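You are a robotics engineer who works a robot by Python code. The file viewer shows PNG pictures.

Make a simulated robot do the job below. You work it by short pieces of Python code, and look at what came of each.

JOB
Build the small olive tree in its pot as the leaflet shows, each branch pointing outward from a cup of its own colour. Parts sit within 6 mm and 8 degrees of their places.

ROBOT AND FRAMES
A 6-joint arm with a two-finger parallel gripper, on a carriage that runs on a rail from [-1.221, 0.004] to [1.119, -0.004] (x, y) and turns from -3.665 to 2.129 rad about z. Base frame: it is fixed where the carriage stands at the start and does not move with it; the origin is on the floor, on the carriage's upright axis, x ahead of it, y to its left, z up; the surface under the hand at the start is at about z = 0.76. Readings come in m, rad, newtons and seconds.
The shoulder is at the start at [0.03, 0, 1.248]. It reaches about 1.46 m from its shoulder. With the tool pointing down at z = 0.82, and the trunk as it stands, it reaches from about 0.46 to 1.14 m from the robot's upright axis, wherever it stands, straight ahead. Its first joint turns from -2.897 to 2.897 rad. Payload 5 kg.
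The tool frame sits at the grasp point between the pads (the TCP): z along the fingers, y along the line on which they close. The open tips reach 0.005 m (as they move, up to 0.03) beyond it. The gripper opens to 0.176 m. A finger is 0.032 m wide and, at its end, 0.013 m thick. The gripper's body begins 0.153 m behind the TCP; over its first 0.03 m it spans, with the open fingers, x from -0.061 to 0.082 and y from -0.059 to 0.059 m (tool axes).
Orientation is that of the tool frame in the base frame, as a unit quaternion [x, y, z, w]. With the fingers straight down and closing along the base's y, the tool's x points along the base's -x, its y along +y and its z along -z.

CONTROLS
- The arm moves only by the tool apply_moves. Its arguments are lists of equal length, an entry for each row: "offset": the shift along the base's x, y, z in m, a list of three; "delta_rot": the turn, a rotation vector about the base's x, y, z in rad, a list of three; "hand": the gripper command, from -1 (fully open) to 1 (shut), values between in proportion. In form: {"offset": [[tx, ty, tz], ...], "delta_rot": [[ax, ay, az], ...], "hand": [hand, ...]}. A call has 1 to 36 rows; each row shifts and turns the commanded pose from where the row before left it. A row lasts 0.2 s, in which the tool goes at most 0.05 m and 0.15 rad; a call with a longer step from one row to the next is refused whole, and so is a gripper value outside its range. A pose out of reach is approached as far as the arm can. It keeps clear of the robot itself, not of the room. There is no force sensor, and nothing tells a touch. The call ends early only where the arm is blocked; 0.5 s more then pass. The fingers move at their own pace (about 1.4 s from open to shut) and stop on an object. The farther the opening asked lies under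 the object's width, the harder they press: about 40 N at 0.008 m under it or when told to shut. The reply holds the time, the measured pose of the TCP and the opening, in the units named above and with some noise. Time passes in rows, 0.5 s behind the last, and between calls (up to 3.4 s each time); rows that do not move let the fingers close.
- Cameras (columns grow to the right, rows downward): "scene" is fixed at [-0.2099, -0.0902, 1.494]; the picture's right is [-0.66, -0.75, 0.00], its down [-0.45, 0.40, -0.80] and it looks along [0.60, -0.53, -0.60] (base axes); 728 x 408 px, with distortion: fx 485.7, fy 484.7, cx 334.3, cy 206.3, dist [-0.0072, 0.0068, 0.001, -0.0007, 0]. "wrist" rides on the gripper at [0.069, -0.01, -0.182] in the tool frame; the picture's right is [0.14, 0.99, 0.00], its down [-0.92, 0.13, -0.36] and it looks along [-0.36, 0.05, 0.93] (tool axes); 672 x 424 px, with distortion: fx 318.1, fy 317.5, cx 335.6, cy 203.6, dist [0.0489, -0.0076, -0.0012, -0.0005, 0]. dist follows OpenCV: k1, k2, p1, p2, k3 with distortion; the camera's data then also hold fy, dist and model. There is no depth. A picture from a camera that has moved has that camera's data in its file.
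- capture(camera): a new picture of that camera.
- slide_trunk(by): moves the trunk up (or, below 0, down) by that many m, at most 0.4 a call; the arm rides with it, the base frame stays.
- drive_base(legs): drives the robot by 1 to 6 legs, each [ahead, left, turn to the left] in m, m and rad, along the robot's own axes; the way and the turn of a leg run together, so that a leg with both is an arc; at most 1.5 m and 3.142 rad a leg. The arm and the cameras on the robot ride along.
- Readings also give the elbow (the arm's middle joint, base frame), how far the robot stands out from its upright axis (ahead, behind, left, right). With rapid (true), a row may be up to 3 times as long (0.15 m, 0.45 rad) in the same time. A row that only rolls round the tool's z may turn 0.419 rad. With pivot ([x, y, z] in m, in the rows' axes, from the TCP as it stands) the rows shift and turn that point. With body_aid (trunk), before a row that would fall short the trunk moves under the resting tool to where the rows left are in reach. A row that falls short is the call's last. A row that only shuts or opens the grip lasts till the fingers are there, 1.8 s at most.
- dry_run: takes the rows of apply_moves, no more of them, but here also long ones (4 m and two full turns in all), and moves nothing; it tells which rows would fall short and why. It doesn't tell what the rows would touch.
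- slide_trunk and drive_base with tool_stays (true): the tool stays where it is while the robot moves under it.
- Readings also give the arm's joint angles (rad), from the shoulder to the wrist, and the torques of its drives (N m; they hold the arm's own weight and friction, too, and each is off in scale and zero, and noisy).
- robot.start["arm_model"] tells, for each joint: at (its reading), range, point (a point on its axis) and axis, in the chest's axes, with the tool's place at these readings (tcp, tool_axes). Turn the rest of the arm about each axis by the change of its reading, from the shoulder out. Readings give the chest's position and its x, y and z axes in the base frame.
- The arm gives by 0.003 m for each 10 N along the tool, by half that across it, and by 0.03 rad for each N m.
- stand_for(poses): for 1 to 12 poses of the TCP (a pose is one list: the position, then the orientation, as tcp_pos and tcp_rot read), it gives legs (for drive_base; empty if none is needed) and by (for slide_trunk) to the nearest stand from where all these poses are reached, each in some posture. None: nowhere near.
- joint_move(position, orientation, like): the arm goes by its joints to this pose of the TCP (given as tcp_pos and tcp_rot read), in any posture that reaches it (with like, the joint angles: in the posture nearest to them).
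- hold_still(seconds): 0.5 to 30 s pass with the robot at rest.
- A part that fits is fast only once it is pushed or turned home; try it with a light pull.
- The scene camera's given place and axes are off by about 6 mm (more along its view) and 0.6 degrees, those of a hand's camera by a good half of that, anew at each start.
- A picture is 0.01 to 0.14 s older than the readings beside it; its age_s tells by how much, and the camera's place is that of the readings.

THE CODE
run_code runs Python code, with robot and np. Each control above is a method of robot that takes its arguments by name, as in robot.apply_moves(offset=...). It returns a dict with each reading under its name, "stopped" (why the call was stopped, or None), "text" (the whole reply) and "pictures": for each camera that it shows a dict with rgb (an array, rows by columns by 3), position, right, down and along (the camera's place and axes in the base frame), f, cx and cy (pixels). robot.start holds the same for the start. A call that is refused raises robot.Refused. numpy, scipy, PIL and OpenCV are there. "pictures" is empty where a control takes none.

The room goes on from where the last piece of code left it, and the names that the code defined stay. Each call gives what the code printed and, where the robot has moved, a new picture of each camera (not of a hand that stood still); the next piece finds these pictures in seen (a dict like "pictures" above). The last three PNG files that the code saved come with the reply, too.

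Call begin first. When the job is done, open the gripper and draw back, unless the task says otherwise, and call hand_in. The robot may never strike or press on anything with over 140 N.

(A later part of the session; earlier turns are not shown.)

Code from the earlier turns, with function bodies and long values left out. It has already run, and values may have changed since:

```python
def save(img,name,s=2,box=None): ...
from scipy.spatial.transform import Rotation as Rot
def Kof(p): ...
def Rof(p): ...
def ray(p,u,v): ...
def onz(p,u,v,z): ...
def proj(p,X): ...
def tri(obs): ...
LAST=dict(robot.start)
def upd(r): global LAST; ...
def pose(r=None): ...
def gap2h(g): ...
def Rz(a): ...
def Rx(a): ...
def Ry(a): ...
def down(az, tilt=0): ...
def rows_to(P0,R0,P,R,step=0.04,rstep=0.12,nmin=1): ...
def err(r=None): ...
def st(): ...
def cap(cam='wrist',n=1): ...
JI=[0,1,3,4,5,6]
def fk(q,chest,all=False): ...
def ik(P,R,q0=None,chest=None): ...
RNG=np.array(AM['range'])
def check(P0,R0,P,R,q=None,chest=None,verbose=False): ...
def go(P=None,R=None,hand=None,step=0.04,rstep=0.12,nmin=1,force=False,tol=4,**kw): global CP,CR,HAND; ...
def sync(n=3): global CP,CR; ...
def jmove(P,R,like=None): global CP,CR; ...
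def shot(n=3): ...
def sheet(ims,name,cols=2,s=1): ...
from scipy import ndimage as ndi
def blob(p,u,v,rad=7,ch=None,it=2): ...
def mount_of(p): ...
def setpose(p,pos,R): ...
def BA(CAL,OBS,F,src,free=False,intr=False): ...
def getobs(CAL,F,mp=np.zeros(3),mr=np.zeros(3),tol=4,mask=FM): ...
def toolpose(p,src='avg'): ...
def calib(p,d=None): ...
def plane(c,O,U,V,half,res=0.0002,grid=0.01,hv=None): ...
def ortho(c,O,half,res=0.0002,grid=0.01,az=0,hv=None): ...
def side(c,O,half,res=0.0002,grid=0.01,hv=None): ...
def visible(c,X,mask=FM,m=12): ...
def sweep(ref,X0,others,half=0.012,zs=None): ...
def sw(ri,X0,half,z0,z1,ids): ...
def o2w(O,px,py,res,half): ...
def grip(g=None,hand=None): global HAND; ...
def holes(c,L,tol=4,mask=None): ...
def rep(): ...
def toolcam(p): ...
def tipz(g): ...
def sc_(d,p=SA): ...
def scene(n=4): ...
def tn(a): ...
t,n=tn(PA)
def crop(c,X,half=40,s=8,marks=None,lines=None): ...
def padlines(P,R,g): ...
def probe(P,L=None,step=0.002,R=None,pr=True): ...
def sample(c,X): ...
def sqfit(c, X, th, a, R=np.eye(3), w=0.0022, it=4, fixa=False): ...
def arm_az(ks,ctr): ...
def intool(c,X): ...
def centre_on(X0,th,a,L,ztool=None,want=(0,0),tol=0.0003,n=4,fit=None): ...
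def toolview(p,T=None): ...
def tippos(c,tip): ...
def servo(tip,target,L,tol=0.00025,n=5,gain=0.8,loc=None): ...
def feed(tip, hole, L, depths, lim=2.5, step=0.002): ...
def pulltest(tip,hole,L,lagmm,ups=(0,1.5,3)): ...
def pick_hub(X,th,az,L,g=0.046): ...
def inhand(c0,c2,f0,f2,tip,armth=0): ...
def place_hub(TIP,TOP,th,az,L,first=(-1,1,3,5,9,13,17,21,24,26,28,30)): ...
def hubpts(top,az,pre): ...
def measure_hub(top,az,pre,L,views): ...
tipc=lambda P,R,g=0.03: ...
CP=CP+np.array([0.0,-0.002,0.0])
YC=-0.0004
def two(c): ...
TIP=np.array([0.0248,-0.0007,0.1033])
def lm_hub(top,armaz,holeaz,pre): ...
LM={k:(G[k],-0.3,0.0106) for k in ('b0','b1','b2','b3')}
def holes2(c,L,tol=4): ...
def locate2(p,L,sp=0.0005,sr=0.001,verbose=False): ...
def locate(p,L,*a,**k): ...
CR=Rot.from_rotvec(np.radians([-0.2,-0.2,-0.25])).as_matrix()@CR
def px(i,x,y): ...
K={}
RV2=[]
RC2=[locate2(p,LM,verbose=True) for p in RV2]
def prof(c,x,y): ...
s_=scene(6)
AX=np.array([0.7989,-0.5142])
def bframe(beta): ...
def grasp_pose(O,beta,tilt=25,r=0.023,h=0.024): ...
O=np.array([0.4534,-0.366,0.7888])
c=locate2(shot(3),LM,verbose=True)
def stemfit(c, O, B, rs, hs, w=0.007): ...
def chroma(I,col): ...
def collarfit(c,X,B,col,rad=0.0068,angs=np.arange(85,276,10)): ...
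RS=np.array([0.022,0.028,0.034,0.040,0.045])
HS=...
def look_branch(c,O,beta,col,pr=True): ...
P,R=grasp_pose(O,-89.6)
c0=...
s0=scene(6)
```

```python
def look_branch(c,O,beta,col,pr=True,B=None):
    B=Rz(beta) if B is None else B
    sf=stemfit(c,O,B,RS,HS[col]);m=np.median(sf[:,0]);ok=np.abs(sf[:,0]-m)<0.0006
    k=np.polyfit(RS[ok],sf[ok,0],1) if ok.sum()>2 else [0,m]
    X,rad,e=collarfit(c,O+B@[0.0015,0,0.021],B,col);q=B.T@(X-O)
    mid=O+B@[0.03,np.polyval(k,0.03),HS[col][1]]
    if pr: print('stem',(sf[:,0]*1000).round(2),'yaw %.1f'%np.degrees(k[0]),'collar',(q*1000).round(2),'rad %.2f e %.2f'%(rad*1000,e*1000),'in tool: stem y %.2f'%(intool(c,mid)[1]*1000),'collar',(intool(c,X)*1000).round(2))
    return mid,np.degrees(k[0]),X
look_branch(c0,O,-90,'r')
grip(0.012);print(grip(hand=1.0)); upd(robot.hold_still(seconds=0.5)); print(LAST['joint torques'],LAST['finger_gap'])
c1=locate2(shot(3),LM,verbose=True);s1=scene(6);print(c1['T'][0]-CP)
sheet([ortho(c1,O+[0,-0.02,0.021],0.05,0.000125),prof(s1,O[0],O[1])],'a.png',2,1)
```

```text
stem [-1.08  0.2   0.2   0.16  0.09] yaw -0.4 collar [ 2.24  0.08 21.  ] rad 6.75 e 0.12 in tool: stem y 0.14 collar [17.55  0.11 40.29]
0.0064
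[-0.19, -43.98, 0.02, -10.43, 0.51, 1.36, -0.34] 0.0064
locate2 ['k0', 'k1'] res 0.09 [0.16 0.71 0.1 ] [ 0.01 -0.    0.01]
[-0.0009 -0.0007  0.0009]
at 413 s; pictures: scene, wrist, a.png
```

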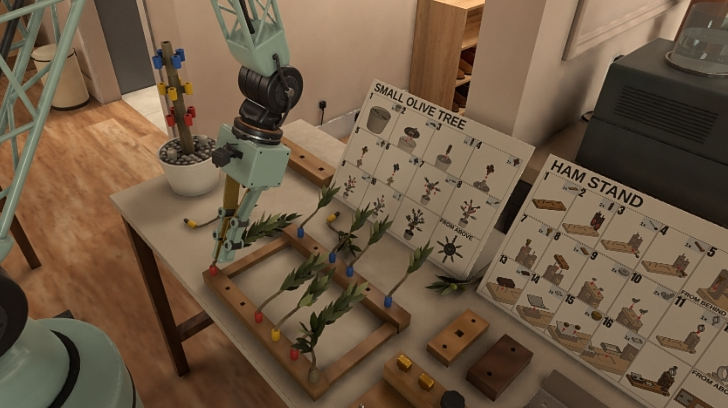

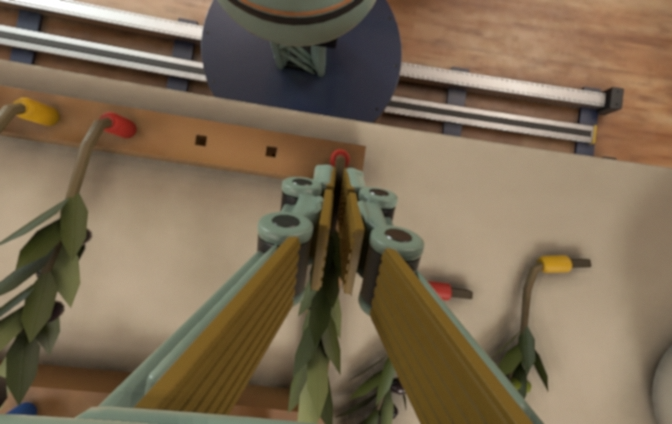

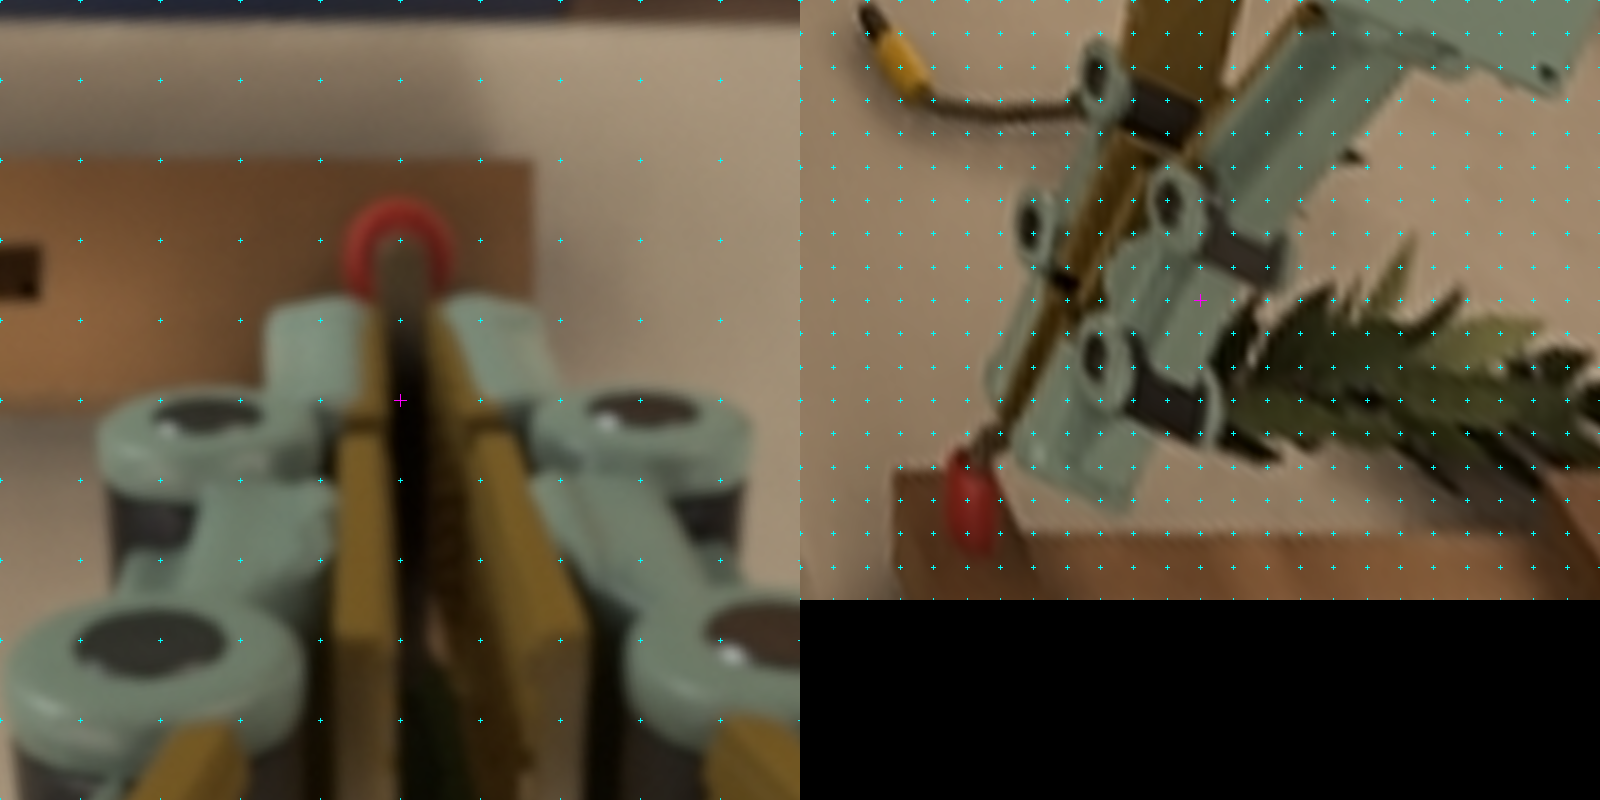

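```python
def collar_tool(c,cref,Xref,beta,col,angs=np.arange(95,266,10)):
    Rt=cref['T'][1].T
    return collarfit(toolview(c),intool(cref,Xref),Rt@Rz(beta),col,angs=angs)
Xc=O+Rz(-90)@[0.002,0,0.021]
print('open',collar_tool(c0,c1,Xc,-90,'r')); print('closed',collar_tool(c1,c1,Xc,-90,'r'))
for dz in (0.004,0.006,0.008,0.008):
    go(CP+[0,0,dz],step=0.002); c=locate2(shot(2),LM); print(((c['T'][0]-CP)*1000).round(1),np.array(LAST['joint torques'])[JI],LAST['finger_gap'],collar_tool(c,c1,Xc,-90,'r'))
go(CP+[0,-0.022,0.004],step=0.005)
c2=locate2(shot(3),LM,verbose=True);print(sqfit(c2,O,0,0.0073,w=0.0016),collar_tool(c2,c1,Xc,-90,'r'))
s2=scene(8)
tipw=c2['T'][0]+c2['T'][1]@intool(c1,O-[0,0,0.02])
sheet([ortho(c2,O+[0,-0.02,0.0],0.05,0.000125),plane(s2,tipw+[0,0,0.02],[0,-1,0],[0,0,1],0.04,0.0001,0.005)],'a.png',2,1)
```

```text
open (array([0.0175, 0.0001, 0.0403]), np.float64(0.006752036979803568), np.float64(0.00012199023148389308))
closed (array([ 0.0181, -0.0004,  0.0406]), np.float64(0.006699867855737188), np.float64(0.00012631975509678906))
[-0.7 -0.6  0.3] [ -0.63 -42.5   -9.75   0.45   1.37  -0.17] 0.0064 (array([ 0.0181, -0.0003,  0.0406]), np.float64(0.006680056383520764), np.float64(9.151938152150368e-05))
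[-0.9 -0.5  0.1] [ -0.09 -45.25 -11.86   0.28   1.42  -0.36] 0.0064 (array([ 0.0182, -0.0004,  0.0406]), np.float64(0.006607661753735787), np.float64(0.00013692673951333213))
[-0.7 -0.6  0.9] [ -2.95 -43.96 -11.83   0.54   1.49  -0.42] 0.0064 (array([ 0.0185, -0.0004,  0.0408]), np.float64(0.006452959407625266), np.float64(0.00017051915921608205))
[-0.8 -0.3  0.3] [ -2.82 -43.39 -12.61   0.1    1.37  -0.23] 0.0064 (array([ 0.0181, -0.0003,  0.0406]), np.float64(0.0066375160275361075), np.float64(0.0001824326723530794))
locate2 ['k0', 'k1'] res 0.08 [ 0.03 -0.02  0.31] [0.   0.01 0.01]
(array([ 0.4535, -0.3661,  0.7888]), np.float64(2.085350074058198), np.float64(0.007427074333748711), np.float64(4.024829660018432e-05)) (array([ 0.018 , -0.0003,  0.0405]), np.float64(0.006472294929463254), np.float64(6.713117167614855e-05))
at 418 s; pictures: scene, wrist, a.png
```

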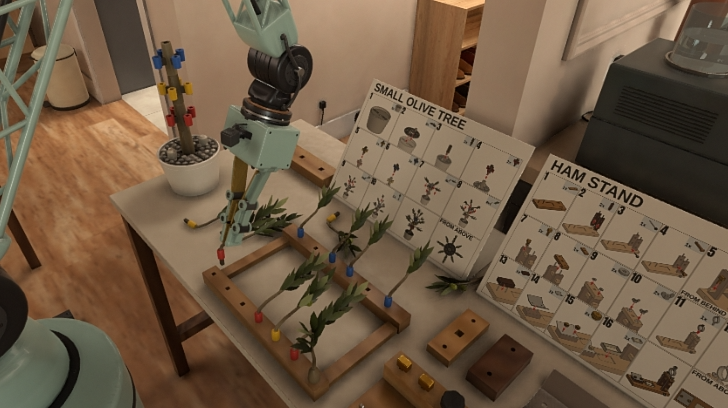

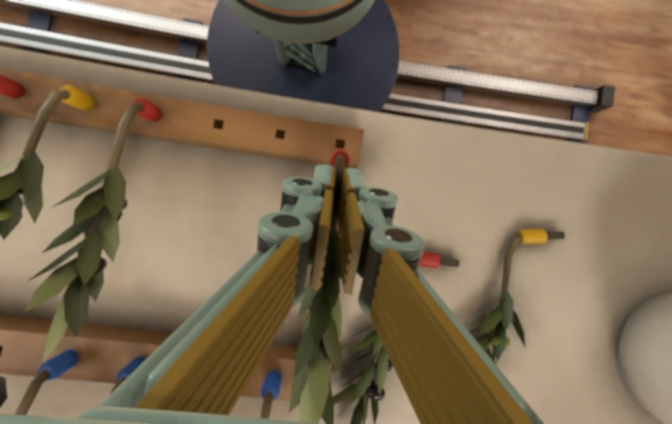

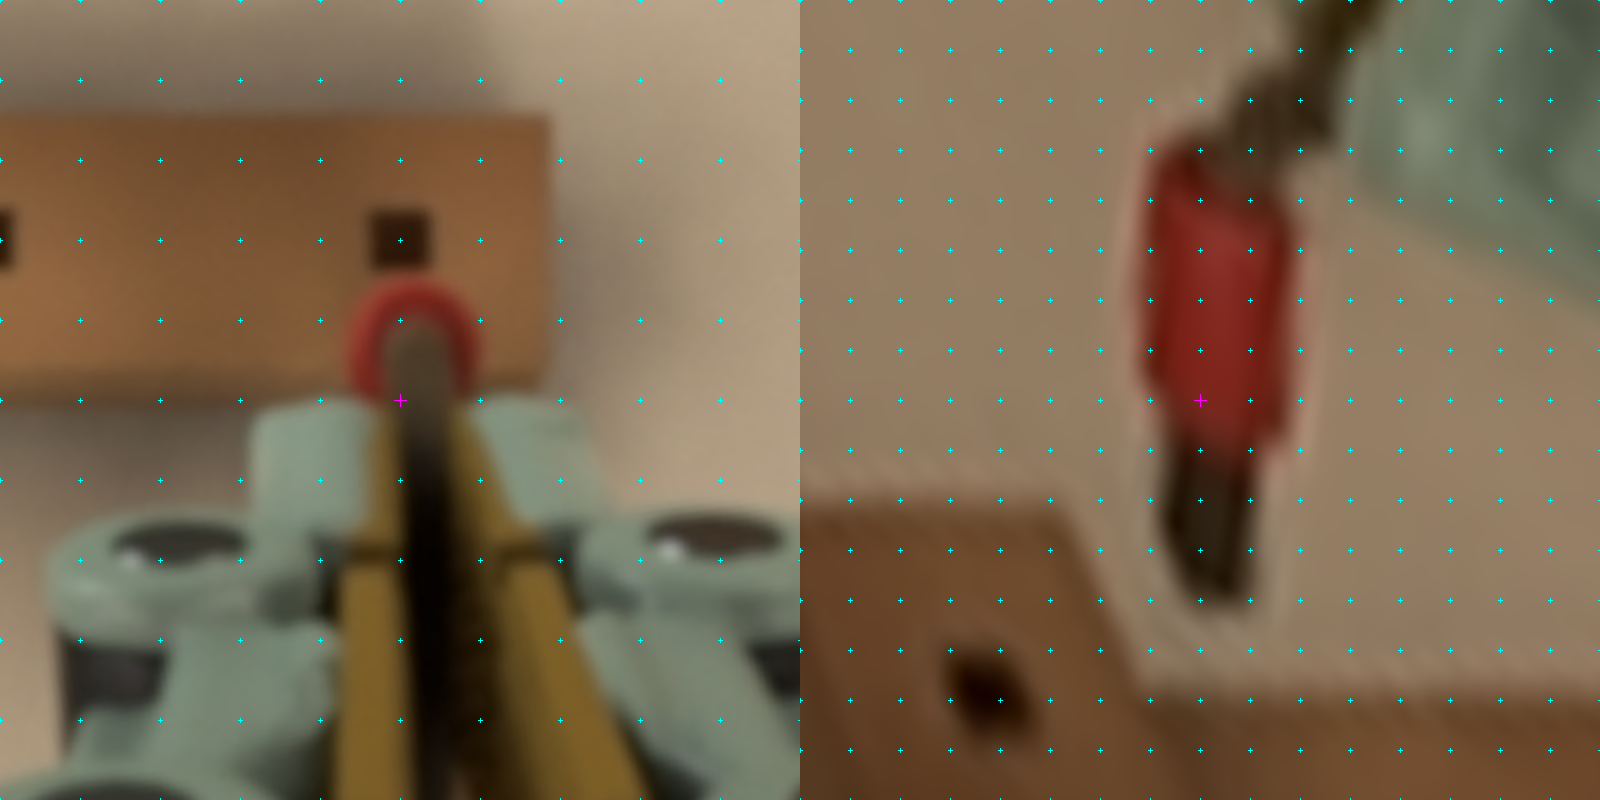

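```python
from scipy.spatial import cKDTree
def boxpts(lo,hi,d=0.006):
    ax=[np.linspace(a,b,max(2,int(np.ceil((b-a)/d))+1)) for a,b in zip(lo,hi)]
    X=np.stack(np.meshgrid(*ax,indexing='ij'),-1);m=np.zeros(X.shape[:3],bool);m[[0,-1]]=1;m[:,[0,-1]]=1;m[:,:,[0,-1]]=1
    return X[m]
def tube(A,B,r0,r1=None,d=0.004):
    A=np.array(A,float);B=np.array(B,float);r1=r0 if r1 is None else r1;L=np.linalg.norm(B-A);u=(B-A)/L
    v=np.cross(u,[0.3,0.5,0.81]);v/=np.linalg.norm(v);w=np.cross(u,v);out=[]
    for s in np.linspace(0,1,max(2,int(L/d)+1)):
        r=r0+(r1-r0)*s;a=np.linspace(0,2*np.pi,max(6,int(2*np.pi*r/d)),endpoint=False)
        out.append(A+(B-A)*s+r*(np.outer(np.cos(a),v)+np.outer(np.sin(a),w)))
    return np.vstack(out)
def handpts(g):
    z=tipz(g);out=[]
    for s in (1,-1):
        f=np.vstack([boxpts([-.016,g/2,z-.035],[.016,g/2+.013,z],.004),boxpts([-.02,g/2+.002,z-.107],[.02,g/2+.028,z-.036],.005)])
        k=np.linspace(0,1,12)[:,None,None];a=boxpts([-.018,g/2+.006,z-.107],[.018,g/2+.03,z-.106],.008);b=boxpts([-.018,.03,-.153],[.018,.03+.024,-.152],.008)
        f=np.vstack([f,(a[None]*(1-k)+b[None,:len(a)]*k).reshape(-1,3)]) if len(a)==len(b) else f
        out.append(f*[1,s,1])
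    out.append(boxpts([-.061,-.059,-.25],[.088,.059,-.153],.01))
    return np.vstack(out)
SHAPE={'r':([(0,.021),(.015,.034),(.05,.039)],[(.05,.040,.004),(.08,.047,.026),(.13,.052,.028),(.172,.060,.008)]),
       'y':([(0,.021),(.015,.033),(.05,.042)],[(.05,.043,.004),(.08,.058,.028),(.11,.070,.030),(.14,.082,.008)]),
       'u':([(0,.021),(.015,.034),(.05,.048)],[(.05,.049,.004),(.072,.066,.028),(.095,.082,.030),(.115,.098,.008)]),
       't':([(0,.021),(0,.05),(0,.085)],[(0,.085,.004),(0,.115,.03),(0,.145,.032),(0,.17,.01)])}
def branchpts(col,peg=False):
    st_,lv=SHAPE[col];out=[tube([0,0,0],[0,0,.021],.007)]
    if peg: out.append(tube([0,0,-.018],[0,0,0],.004))
    for a,b in zip(st_[:-1],st_[1:]): out.append(tube([a[0],0,a[1]],[b[0],0,b[1]],.003))
    for a,b in zip(lv[:-1],lv[1:]): out.append(tube([a[0],0,a[1]],[b[0],0,b[1]],a[2],b[2],.006))
    return np.vstack(out)
OB={}
tr=[tube(np.r_[AX,0.85],np.r_[AX,1.13],.015,.012)]
CUP={}
for col,z,a0 in (('r',.9653,5.5),('y',1.0358,50.35),('u',1.106,5.5)):
    for i in range(4):
        X=np.r_[AX,z]+Rz(a0+90*i)@[.0289,0,0];CUP[col+str(i)]=(X,a0+90*i);tr.append(tube(X,X-[0,0,.026],.0085,d=.003))
OB['tree']=np.vstack(tr)
OB['pot']=np.vstack([tube(np.r_[AX,.76],np.r_[AX,.862],.06,.078,.008)]+[tube(np.r_[AX,.862]+s*0.045*n,np.r_[AX,.883]+s*0.045*n,.011) for s in (1,-1)])
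def sheetpts(x0,x1):
    a=np.linspace(0,1,40);return np.array([[x,-0.737-0.155*s,0.762+0.26*s] for x in np.arange(x0,x1+.001,.008) for s in a])
OB['leaflet']=np.vstack([sheetpts(0.12,0.536),sheetpts(-0.45,0.088)])
OB['rack']=np.vstack([boxpts([.124,-.383,.76],[.471,-.349,.789],.008),boxpts([.124,-.583,.76],[.471,-.549,.789],.008),boxpts([.135,-.55,.76],[.16,-.38,.78],.008),boxpts([.435,-.55,.76],[.46,-.38,.78],.008)])
OB['bar']=boxpts([.555,-.80,.76],[.875,-.745,.79],.008)
RACK={'rB':([.2974,-.3657,.7888],'r'),'rC':([.1934,-.3655,.7888],'r'),'yA':([.2454,-.3656,.7888],'y'),'t':([.1414,-.3654,.7888],'t'),'uA':([.4273,-.5662,.7888],'u'),'uB':([.3233,-.566,.7888],'u'),'uC':([.2713,-.5658,.7888],'u'),'uD':([.1673,-.5656,.7888],'u')}
for k,(X,col) in RACK.items(): OB['rack_'+k]=np.array(X)+branchpts(col)@Rz(-90).T
HELD=None
def clearance(path,g=0.007,held='cur',skip=(),q=None,chest=None,pr=True):
    held=HELD if isinstance(held,str) else held
    trees={k:cKDTree(v) for k,v in OB.items() if k not in skip};H=handpts(g);best={}
    q=np.array(LAST['joint angles'] if q is None else q,float);chest=np.array(LAST['chest position'] if chest is None else chest);q6=9
    for (P0,R0),(P1,R1) in zip(path[:-1],path[1:]):
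        o,d=rows_to(np.array(P0),R0,P1,R1,0.015,0.08);p=np.array(P0,float);r=R0.copy()
        for a,b in zip(o,d):
            p=p+a;r=Rot.from_rotvec(b).as_matrix()@r;qn,e=ik(p,r,q,chest)
            if e>1e-4 or np.abs(qn-q).max()>0.3 or any(qn[i]<RNG[i,0]+0.02 or qn[i]>RNG[i,1]-0.02 for i in JI): best['KIN']=(-1,qn.round(2))
            q=qn;J=fk(q,chest,True)[2];q6=min(q6,abs(q[5]))
            arm=np.vstack([np.linspace(J[6],J[5],4),np.linspace(J[5],J[4],10)])
            for name,X,rad in (('hand',p+H@r.T,0),('arm',arm,0.065))+((('held',p+held@r.T,0),) if held is not None else ()):
                v=X[:,2].min()-0.76-rad;kk=name+'-table'
                if v<best.get(kk,(0.04,))[0]: best[kk]=(v,p.round(3))
                for k,t_ in trees.items():
                    v=t_.query(X,distance_upper_bound=0.04+rad)[0].min()-rad;kk=name+'-'+k
                    if v<best.get(kk,(0.04,))[0]: best[kk]=(v,p.round(3))
    if pr: print('clear:',{k:(round(v[0]*1000),v[1].tolist()) for k,v in best.items()},'min|q6| %.2f'%q6,'q end',q.round(2))
    return best
def set_held(c1,O,beta,col,sag=3.2,ytip=None):
    global BT_,TIP,HELD
    Rt=c1['T'][1].T;BT_=Rt@Rz(beta)@Ry(sag)
    TIP=intool(c1,O+Rz(beta)@[-0.0004,0,-0.018]);print('tip by hole',TIP*1000)
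    TIP[1]=0.6*(-0.00035)+0.4*TIP[1] if ytip is None else ytip
    HELD=TIP+(branchpts(col,True)+[0,0,.018])@BT_.T
def put_pose(key,dr=0,dz=0):
    X,be=CUP[key];R=Rz(be)@BT_.T
    return X+Rz(be)@[dr,0,dz]-R@TIP,R
set_held(c1,O,-90,'r')
P,R=put_pose('r3',0.06,0.004)
path=[(CP,CR),(np.r_[CP[:2],P[2]],CR),([0.64,-0.64,P[2]],R),(P,R)]
clearance(path); clearance([(P,R),put_pose('r3',0,0.004),put_pose('r3',0,-0.018)],held=None)
```

```text
tip by hole [ 3.8926 -0.0015 77.0033]
clear: {'held-rack': (26, [0.455, -0.423, 0.882])} min|q6| 0.82 q end [1.04 0.67 0.   1.39 0.15 1.43 0.37]
clear: {'KIN': (-1000, [1.03, 0.65, 0.0, 1.43, 0.16, 1.41, 0.38]), 'hand-tree': (7, [0.805, -0.575, 1.039])} min|q6| 1.31 q end [1.01 0.61 0.   1.57 0.17 1.31 0.38]
at 418 s; pictures: none, as the robot has not moved
```

```python
def run(path,step=0.03,rstep=0.1,tol=6):
    for P,R in path[1:]: go(P,R,step=step,rstep=rstep,tol=tol)
run(path)
LT={k:LM[k] for k in LM if k[0] in 'ryu' or k=='topu'}
go(*put_pose('r3',0.028,0.004),step=0.01)
c=locate2(shot(3),LM,verbose=True);print(c['T'][0]-CP,np.degrees(Rot.from_matrix(c['T'][1]@CR.T).as_rotvec()))
print(sqfit(c,CUP['r3'][0],5.5,0.0073,w=0.0016),CUP['r3'][0],collar_tool(c,c1,Xc,-90,'r'))
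s_=scene(6)
sheet([ortho(c,CUP['r3'][0],0.05,0.000125,az=5.5),crop(s_,CUP['r3'][0],40,10)],'a.png',2,1)
```

```text
locate2 ['b0', 'r3', 'y2', 'y3', 'u3'] res 0.2 [-0.93 -0.28 -0.23] [-0.12 -0.09  0.03]
[-0.001  -0.0003  0.0003] [-0.2795 -0.0251  0.1231]
(array([ 0.8019, -0.5427,  0.9653]), np.float64(5.11959330005612), np.float64(0.006999761433337584), np.float64(8.54971000592532e-05)) [ 0.8017 -0.543   0.9653] (array([ 0.0181, -0.0001,  0.0406]), np.float64(0.005902620401690435), np.float64(0.00020847004222314313))
at 425 s; pictures: scene, wrist, a.png
```

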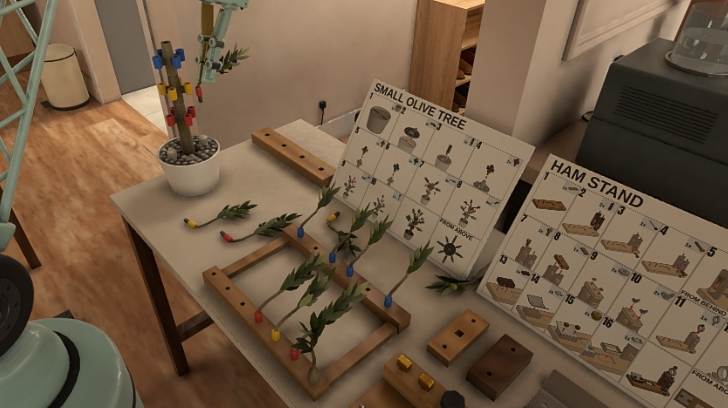

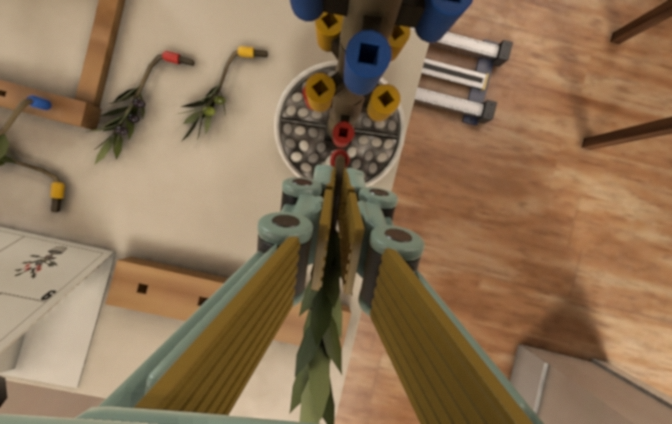

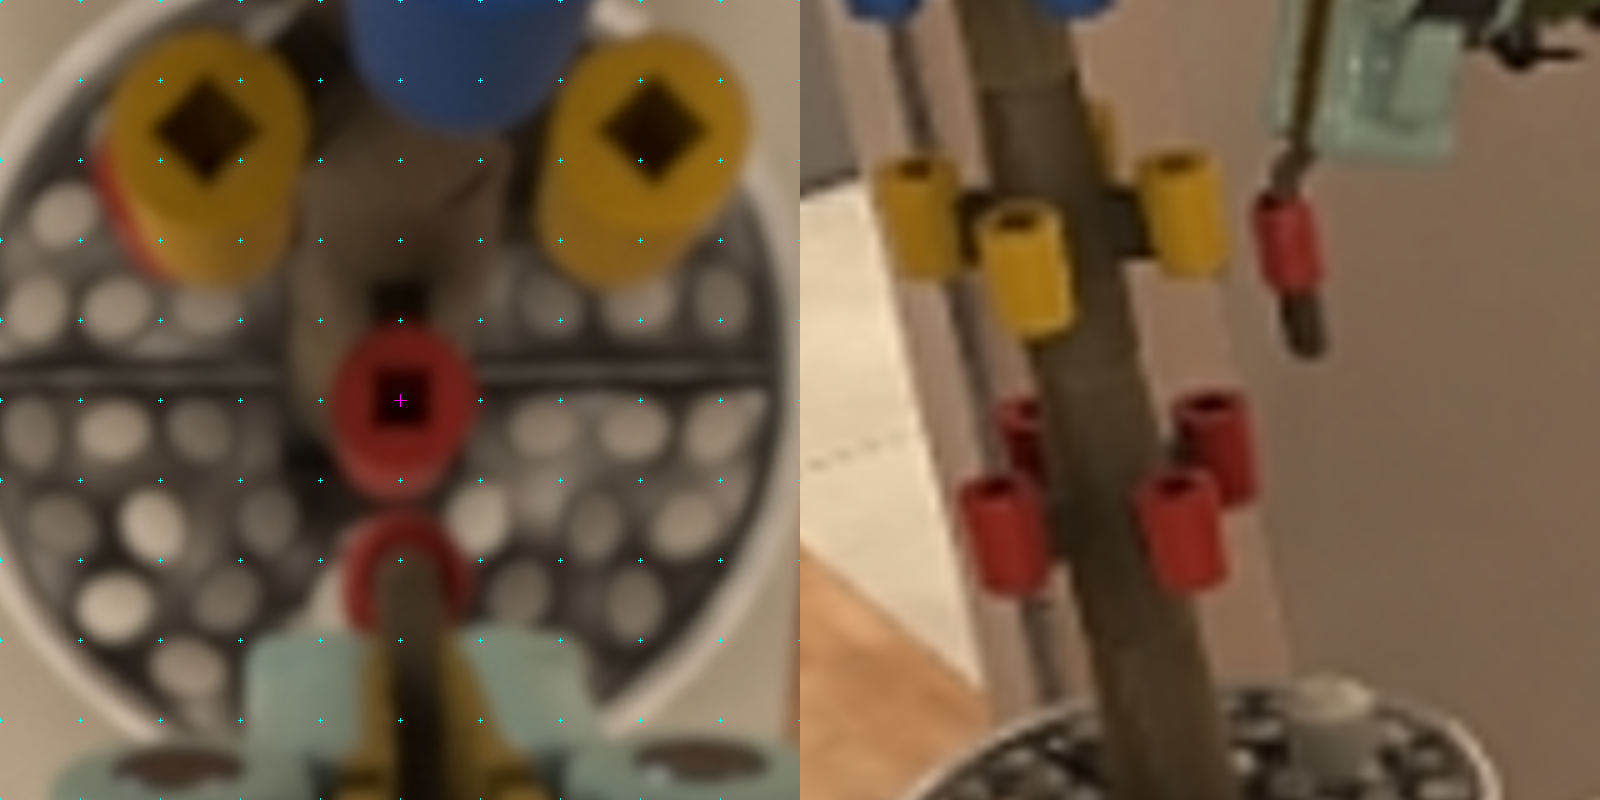

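```python
def rebase(c,L):
    h=holes2(c,L,6);return {k:(onz(c,*h[k],L[k][0][2]),L[k][1],L[k][2]) for k in h}
def approach(key,c,L=None):
    LL=rebase(c,LM if L is None else L);assert key in LL,list(LL)
    H=LL.pop(key)[0];be=CUP[key][1];R=Rz(be)@BT_.T
    print('hole off nominal',((H-CUP[key][0])*1000).round(2),list(LL))
    off=c['T'][0]-CP
    go(H+[0,0,0.004]-R@TIP-off,R,step=0.006)
    c=servo(TIP,H+[0,0,0.004],LL,tol=0.00035,n=4,gain=0.6);print(c.get('used'))
    return c,H,LL
c,H,LL=approach('r3',c)
def scene_check(H,name='a.png',c=None):
    s_=scene(8);ims=[side(s_,H+[0,0,0.012],0.035,0.0001,0.005)]
    if c is not None: ims.append(crop(c,H,50,7))
    sheet(ims,name,2,1)
scene_check(H,c=c)
```

```text
hole off nominal [0.24 0.23 0.2 ] ['b0', 'y2', 'y3', 'u3']
 servo d [1.01 0.38 0.46] a [-0.31  0.06  0.19]
 servo d [ 0.25 -0.39 -0.93] a [-0.16  0.05  0.18]
 servo d [ 0.34 -0.43  0.24] a [-0.05  0.06  0.16]
 servo d [ 0.33 -0.36  0.06] a [-0.08  0.05  0.17]
['b0', 'y2', 'u3']
at 428 s; pictures: scene, wrist, a.png
```

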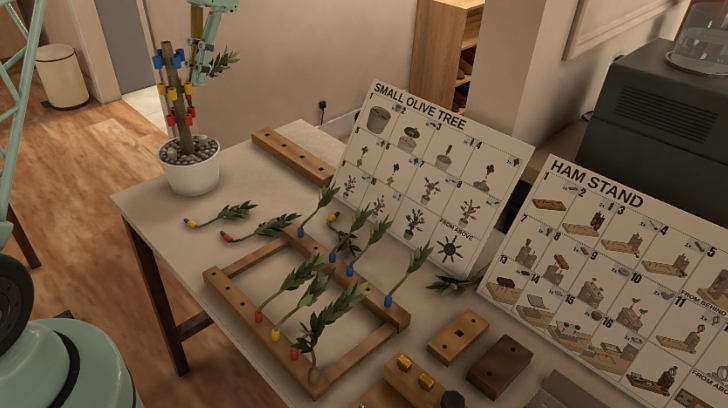

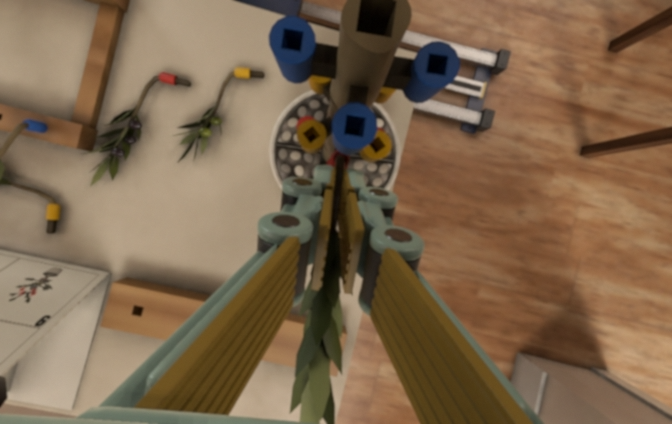

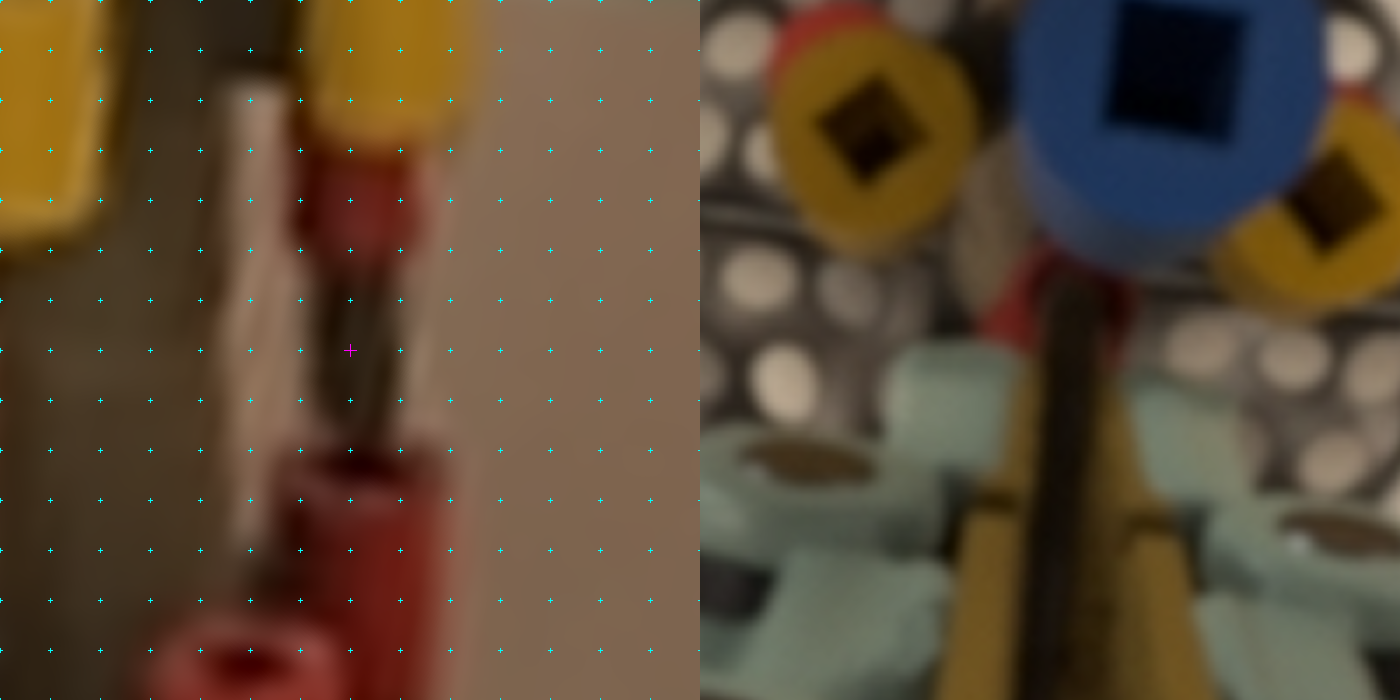

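```python
c=feed(TIP,H,LL,(-1,1,3,5,8,11,14,16,17.5,19,20.5),lim=2.0)
scene_check(H,c=c)
```

```text
ask -1.0 tip [ 0.4 -0.3  1. ] lag -0.0 a [-0.07  0.06  0.16] tq [ -0.59 -59.88 -25.64   0.89   0.84  -0.11] 0.0064
ask 1.0 tip [ 0.1 -0.1 -0.5] lag 0.5 a [-0.05 -0.01  0.19] tq [ -2.   -57.48 -25.34   0.99   0.85  -0.39] 0.0064
ask 3.0 tip [-0.1  0.  -4.1] lag -1.1 a [-0.09  0.08  0.2 ] tq [ -1.39 -57.34 -26.23   0.75   1.13   0.01] 0.0064
ask 5.0 tip [ 0.  -0.  -4.6] lag 0.4 a [-0.06  0.03  0.19] tq [ -2.5  -57.21 -24.59   0.8    0.76  -0.44] 0.0064
ask 8.0 tip [-0.1  0.1 -8. ] lag 0.0 a [-0.07  0.03  0.15] tq [ -1.47 -58.07 -24.45   0.61   1.06  -0.48] 0.0064
ask 11.0 tip [  0.   -0.  -11.4] lag -0.4 a [-0.08 -0.02  0.11] tq [ -2.39 -57.51 -24.94   0.59   0.83  -0.26] 0.0064
ask 14.0 tip [ -0.1   0.  -14.1] lag -0.1 a [-0.09  0.02  0.17] tq [ -1.67 -58.21 -25.24   0.84   0.82  -0.17] 0.0064
ask 16.0 tip [ -0.1   0.1 -15.7] lag 0.3 a [-0.08  0.04  0.18] tq [ -1.86 -56.65 -23.92   0.76   1.12  -0.28] 0.0064
ask 17.5 tip [ -0.1  -0.  -17. ] lag 0.5 a [-0.04  0.03  0.18] tq [ -1.27 -58.52 -24.04   0.59   0.81  -0.46] 0.0064
ask 19.0 tip [ -0.2   0.1 -19.4] lag -0.4 a [-0.1   0.08  0.2 ] tq [ -1.71 -58.23 -24.59   0.77   0.73  -0.37] 0.0064
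ask 20.5 tip [ -0.1   0.4 -19.5] lag 1.0 a [-0.1   0.05  0.22] tq [ -1.88 -57.59 -23.39   0.94   0.75  -0.29] 0.0064
at 435 s; pictures: scene, wrist, a.png
```

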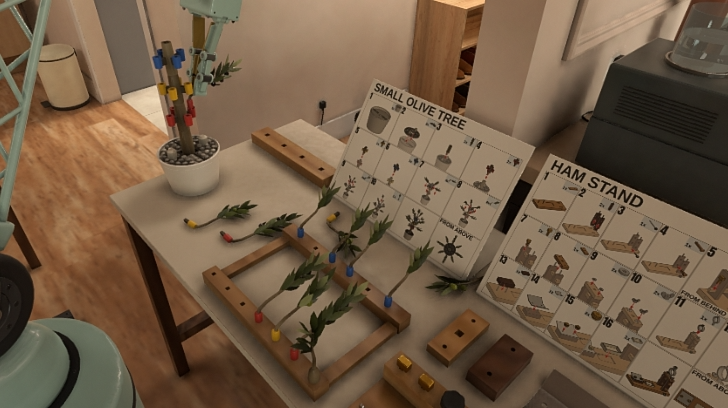

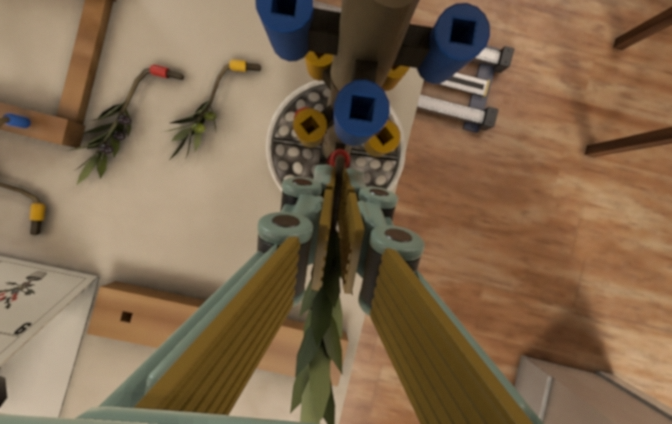

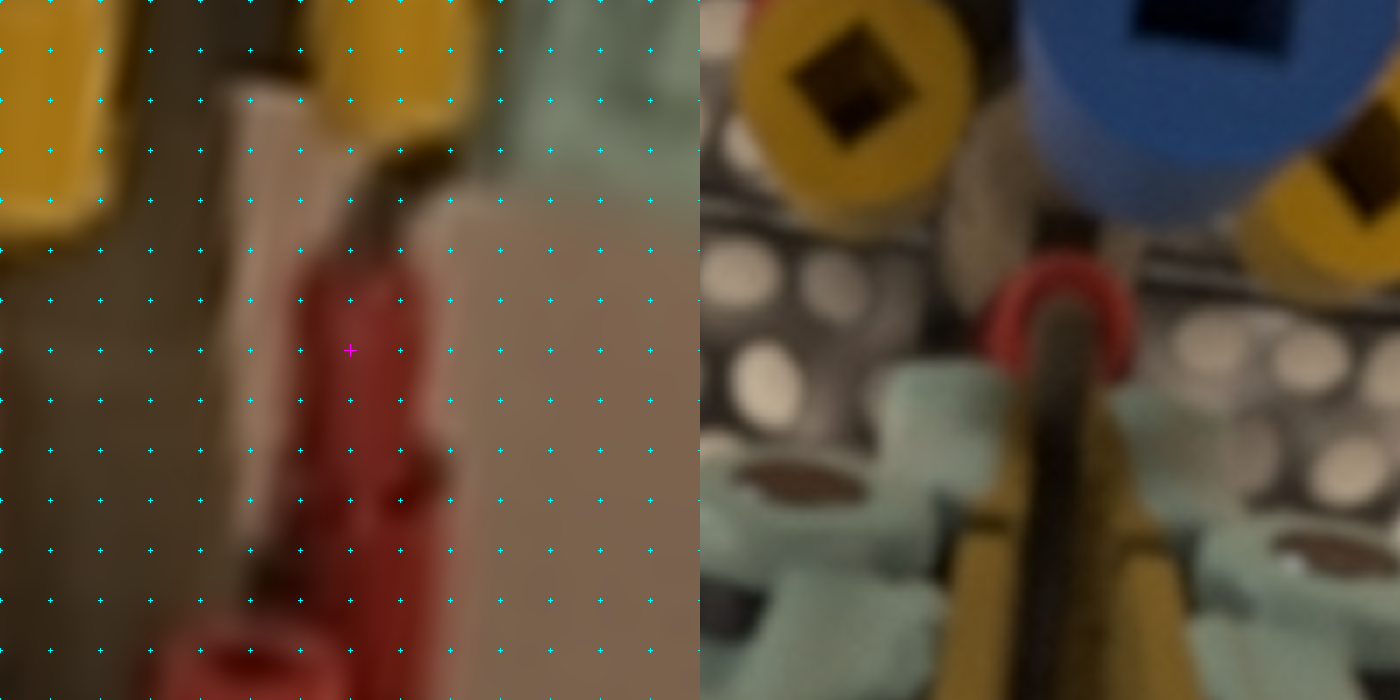

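```python
def release(key,col,back=0.07,g=0.024):
    global HELD
    grip(g);HELD=None
    go(CP-CR[:,2]*0.02,step=0.006,tol=6);go(CP-CR[:,2]*(back-0.02),step=0.02,tol=6)
    X,be=CUP[key];OB['br_'+key]=X+branchpts(col)@(Rz(be)@Ry(0)).T
release('r3','r')
c=locate2(shot(3),{k:LM[k] for k in LM if k[0] in 'bk'},verbose=True)
h=rebase(c,LT);print({k:((v[0]-LT[k][0])*1000).round(1) for k,v in h.items()})
s_=scene(6)
sheet([crop(s_,CUP['r3'][0]+[0,-0.03,0.03],70,6),crop(c,CUP['r3'][0],105,4)],'a.png',2,1)
```

```text
locate2 ['b0', 'k3'] res 0.09 [ 0.02 -0.12 -0.67] [-0.04 -0.11 -0.04]
{'y2': array([ 0.8, -1. ,  0. ]), 'y3': array([ 0.9, -0.5,  0. ]), 'u0': array([ 0.5, -1. ,  0. ]), 'u2': array([ 0.6, -1.5,  0. ]), 'u3': array([ 0.8, -1.2,  0. ])}
at 438 s; pictures: scene, wrist, a.png
```

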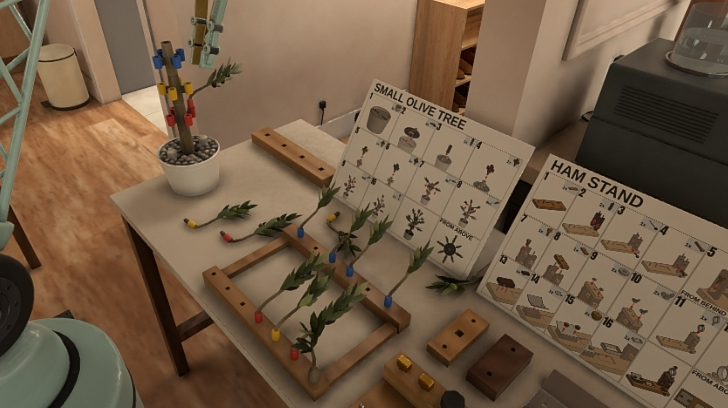

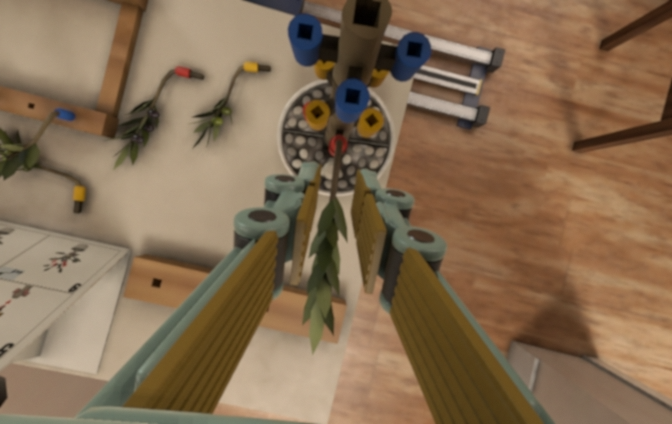

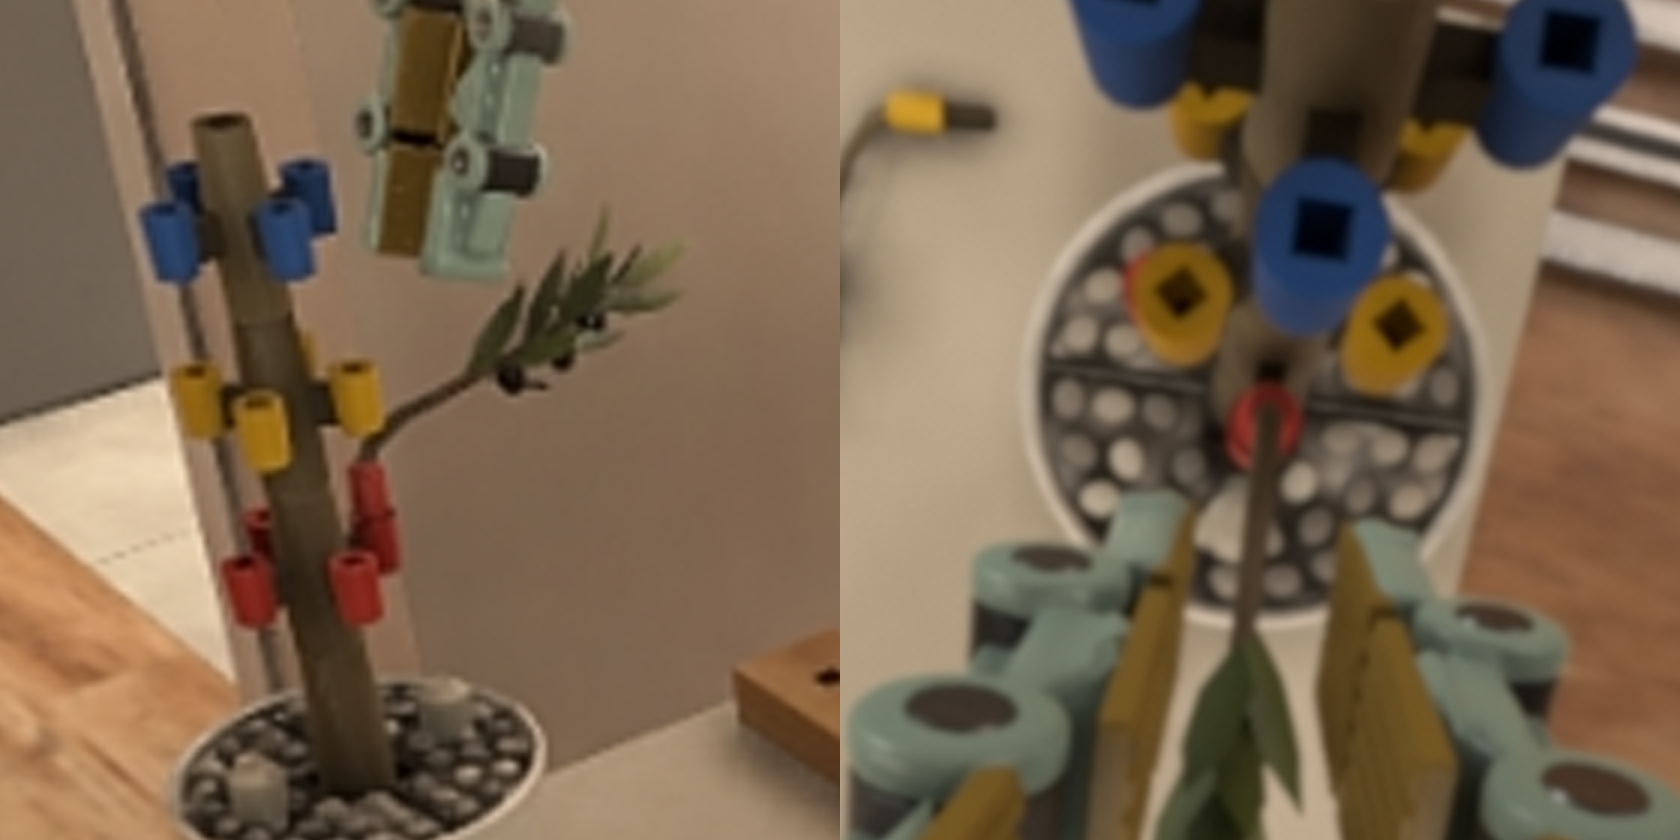

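```python
LM['k4']=(np.array([0.4535,-0.3661,0.7888]),0,0.0073)
def LF(): return {k:LM[k] for k in LM if k[0] in 'bk'}
def pick_rack(name,tilt=25,r=0.023,h=0.024,g=0.024):
    global O,c0,c1,c2,Xc,CP
    O,col=RACK[name];O=np.array(O)
    P,R=grasp_pose(O,-90,tilt,r,h)
    clearance([(CP,CR),(P-R[:,2]*0.05,R),(P,R)],g=g,skip=('rack_'+name,))
    go(P-R[:,2]*0.05,R,step=0.025,tol=6)
    c=locate2(shot(3),LF(),verbose=True);CP=CP+0.7*(c['T'][0]-CP);mid,yaw,X=look_branch(c,O,-90,col)
    lat=(mid-O)[0];assert abs(lat)<0.003 and abs(yaw)<6
    P,R=grasp_pose(O+[lat,0,0],-90+np.clip(yaw,-3,3)*0.6,tilt,r,h);P=P-R[:,1]*YC
    go(P-R[:,2]*0.02,R,step=0.01);go(P,R,step=0.007)
    for i in range(3):
        c0=locate2(shot(3),LF(),verbose=True);mid,yaw,X=look_branch(c0,O,-90,col);dy=intool(c0,mid)[1]-YC
        if abs(dy)<0.00045 or i==2: break
        go(CP+CR[:,1]*dy*0.7)
    assert abs(dy)<0.001
    Xc=X
    grip(0.012);grip(hand=1.0); upd(robot.hold_still(seconds=0.5)); print('gap',LAST['finger_gap'])
    assert 0.003<LAST['finger_gap']<0.009
    c1=locate2(shot(3),LF());print('closed',collar_tool(c1,c1,Xc,-90,col),c1['T'][0]-CP)
    for dz in (0.006,0.008,0.012):
        go(CP+[0,0,dz],step=0.002); c=locate2(shot(2),LF()); print(((c['T'][0]-CP)*1000).round(1),LAST['finger_gap'],collar_tool(c,c1,Xc,-90,col))
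    OB.pop('rack_'+name)
    go(CP+[0,-0.022,0.004],step=0.005)
    c2=locate2(shot(3),LF(),verbose=True);f=sqfit(c2,O,0,0.0073,w=0.0016);print('hole',f,collar_tool(c2,c1,Xc,-90,col))
    O=f[0];LM['k%d'%sum(k[0]=='k' for k in LM)]=(O.copy(),0,0.0073)
    lean=(Rz(-90).T@(Xc-O))*1000;print('collar top off hole',lean)
    set_held(c1,O,-90,col,sag=float(np.clip(np.degrees((lean[0]+0.1)/39),0,4)))
    s2=scene(6);tipw=tippos(c2,TIP)
    sheet([ortho(c1,O+[0,-0.02,0.021],0.04,0.000125),ortho(c2,O+[0,-0.02,0.0],0.04,0.000125),side(s2,tipw+[0,0,0.02],0.032,0.0001,0.005)],'a.png',3,1)
path=[(CP,CR),(CP+[0,0,0.03],CR),([0.62,-0.62,1.12],CR),([0.33,-0.45,1.02],down(90,25))]
clearance(path,g=0.024);run(path)
pick_rack('rB')
```

```text
clear: {'hand-tree': (24, [0.781, -0.603, 1.111]), 'hand-br_r3': (24, [0.81, -0.6, 1.09])} min|q6| 1.14 q end [ 1.66  0.33  0.    2.11 -0.04  1.14 -0.06]
clear: {'hand-rack_yA': (1, [0.297, -0.401, 0.838]), 'hand-rack': (23, [0.297, -0.401, 0.838])} min|q6| 0.70 q end [ 1.72  0.55  0.    2.32 -0.1   0.7  -0.06]
locate2 ['k0', 'k1', 'k3', 'k4'] res 0.09 [ 0.35  0.88 -0.99] [0.02 0.   0.08]
stem [-0.07 -1.2  -0.28 -0.21 -0.22] yaw -0.4 collar [ 2.32 -0.31 21.  ] rad 6.89 e 0.04 in tool: stem y 1.44 collar [15.82  1.26 88.87]
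locate2 ['k0', 'k1', 'k4'] res 0.07 [-1.21  0.48 -0.39] [0.   0.02 0.03]
stem [-0.41 -0.5  -0.49 -0.44 -0.5 ] yaw -0.1 collar [ 2.13 -0.47 21.  ] rad 6.74 e 0.10 in tool: stem y 0.28 collar [17.16  0.34 39.79]
locate2 ['k0', 'k1', 'k4'] res 0.07 [-1.25  0.62 -0.35] [0.   0.02 0.04]
stem [-0.34 -0.43 -0.47 -0.41 -0.49] yaw -0.3 collar [ 2.09 -0.49 21.  ] rad 6.66 e 0.13 in tool: stem y 0.36 collar [17.25  0.33 39.97]
locate2 ['k0', 'k1', 'k4'] res 0.05 [-0.34  0.25 -0.46] [-0.    0.02  0.03]
stem [-0.49 -0.5  -0.48 -0.57 -0.59] yaw -0.3 collar [ 2.14 -0.51 21.  ] rad 6.75 e 0.08 in tool: stem y -0.44 collar [17.71 -0.37 40.51]
gap 0.0064
closed (array([ 0.0177, -0.0004,  0.0404]), np.float64(0.006796070734532809), np.float64(5.745224499619119e-05)) [-0.0012 -0.0004  0.0007]
[-1.6 -0.5  1. ] 0.0064 (array([ 0.0178, -0.0005,  0.0404]), np.float64(0.006709780992298392), np.float64(7.423428083767982e-05))
[-1.5 -0.3 -0.1] 0.0064 (array([ 0.0179, -0.0005,  0.0405]), np.float64(0.006624122179420291), np.float64(0.00014286215299043792))
[-1.2 -0.   1. ] 0.0064 (array([ 0.0178, -0.0005,  0.0404]), np.float64(0.006606817701323185), np.float64(8.585527918650941e-05))
locate2 ['k0', 'k1', 'k4'] res 0.07 [-0.14  0.08 -0.08] [0.   0.   0.03]
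hole (array([ 0.297 , -0.3656,  0.7888]), np.float64(1.3478172275194051), np.float64(0.007252212971517463), np.float64(6.882641291751585e-05)) (array([ 0.0183, -0.0005,  0.0406]), np.float64(0.006261818867096536), np.float64(0.0007502313915579629))
collar top off hole [ 2.2661 -0.0731 21.    ]
tip by hole [ 3.5509 -0.2256 76.8174]
at 455 s; pictures: scene, wrist, a.png
```

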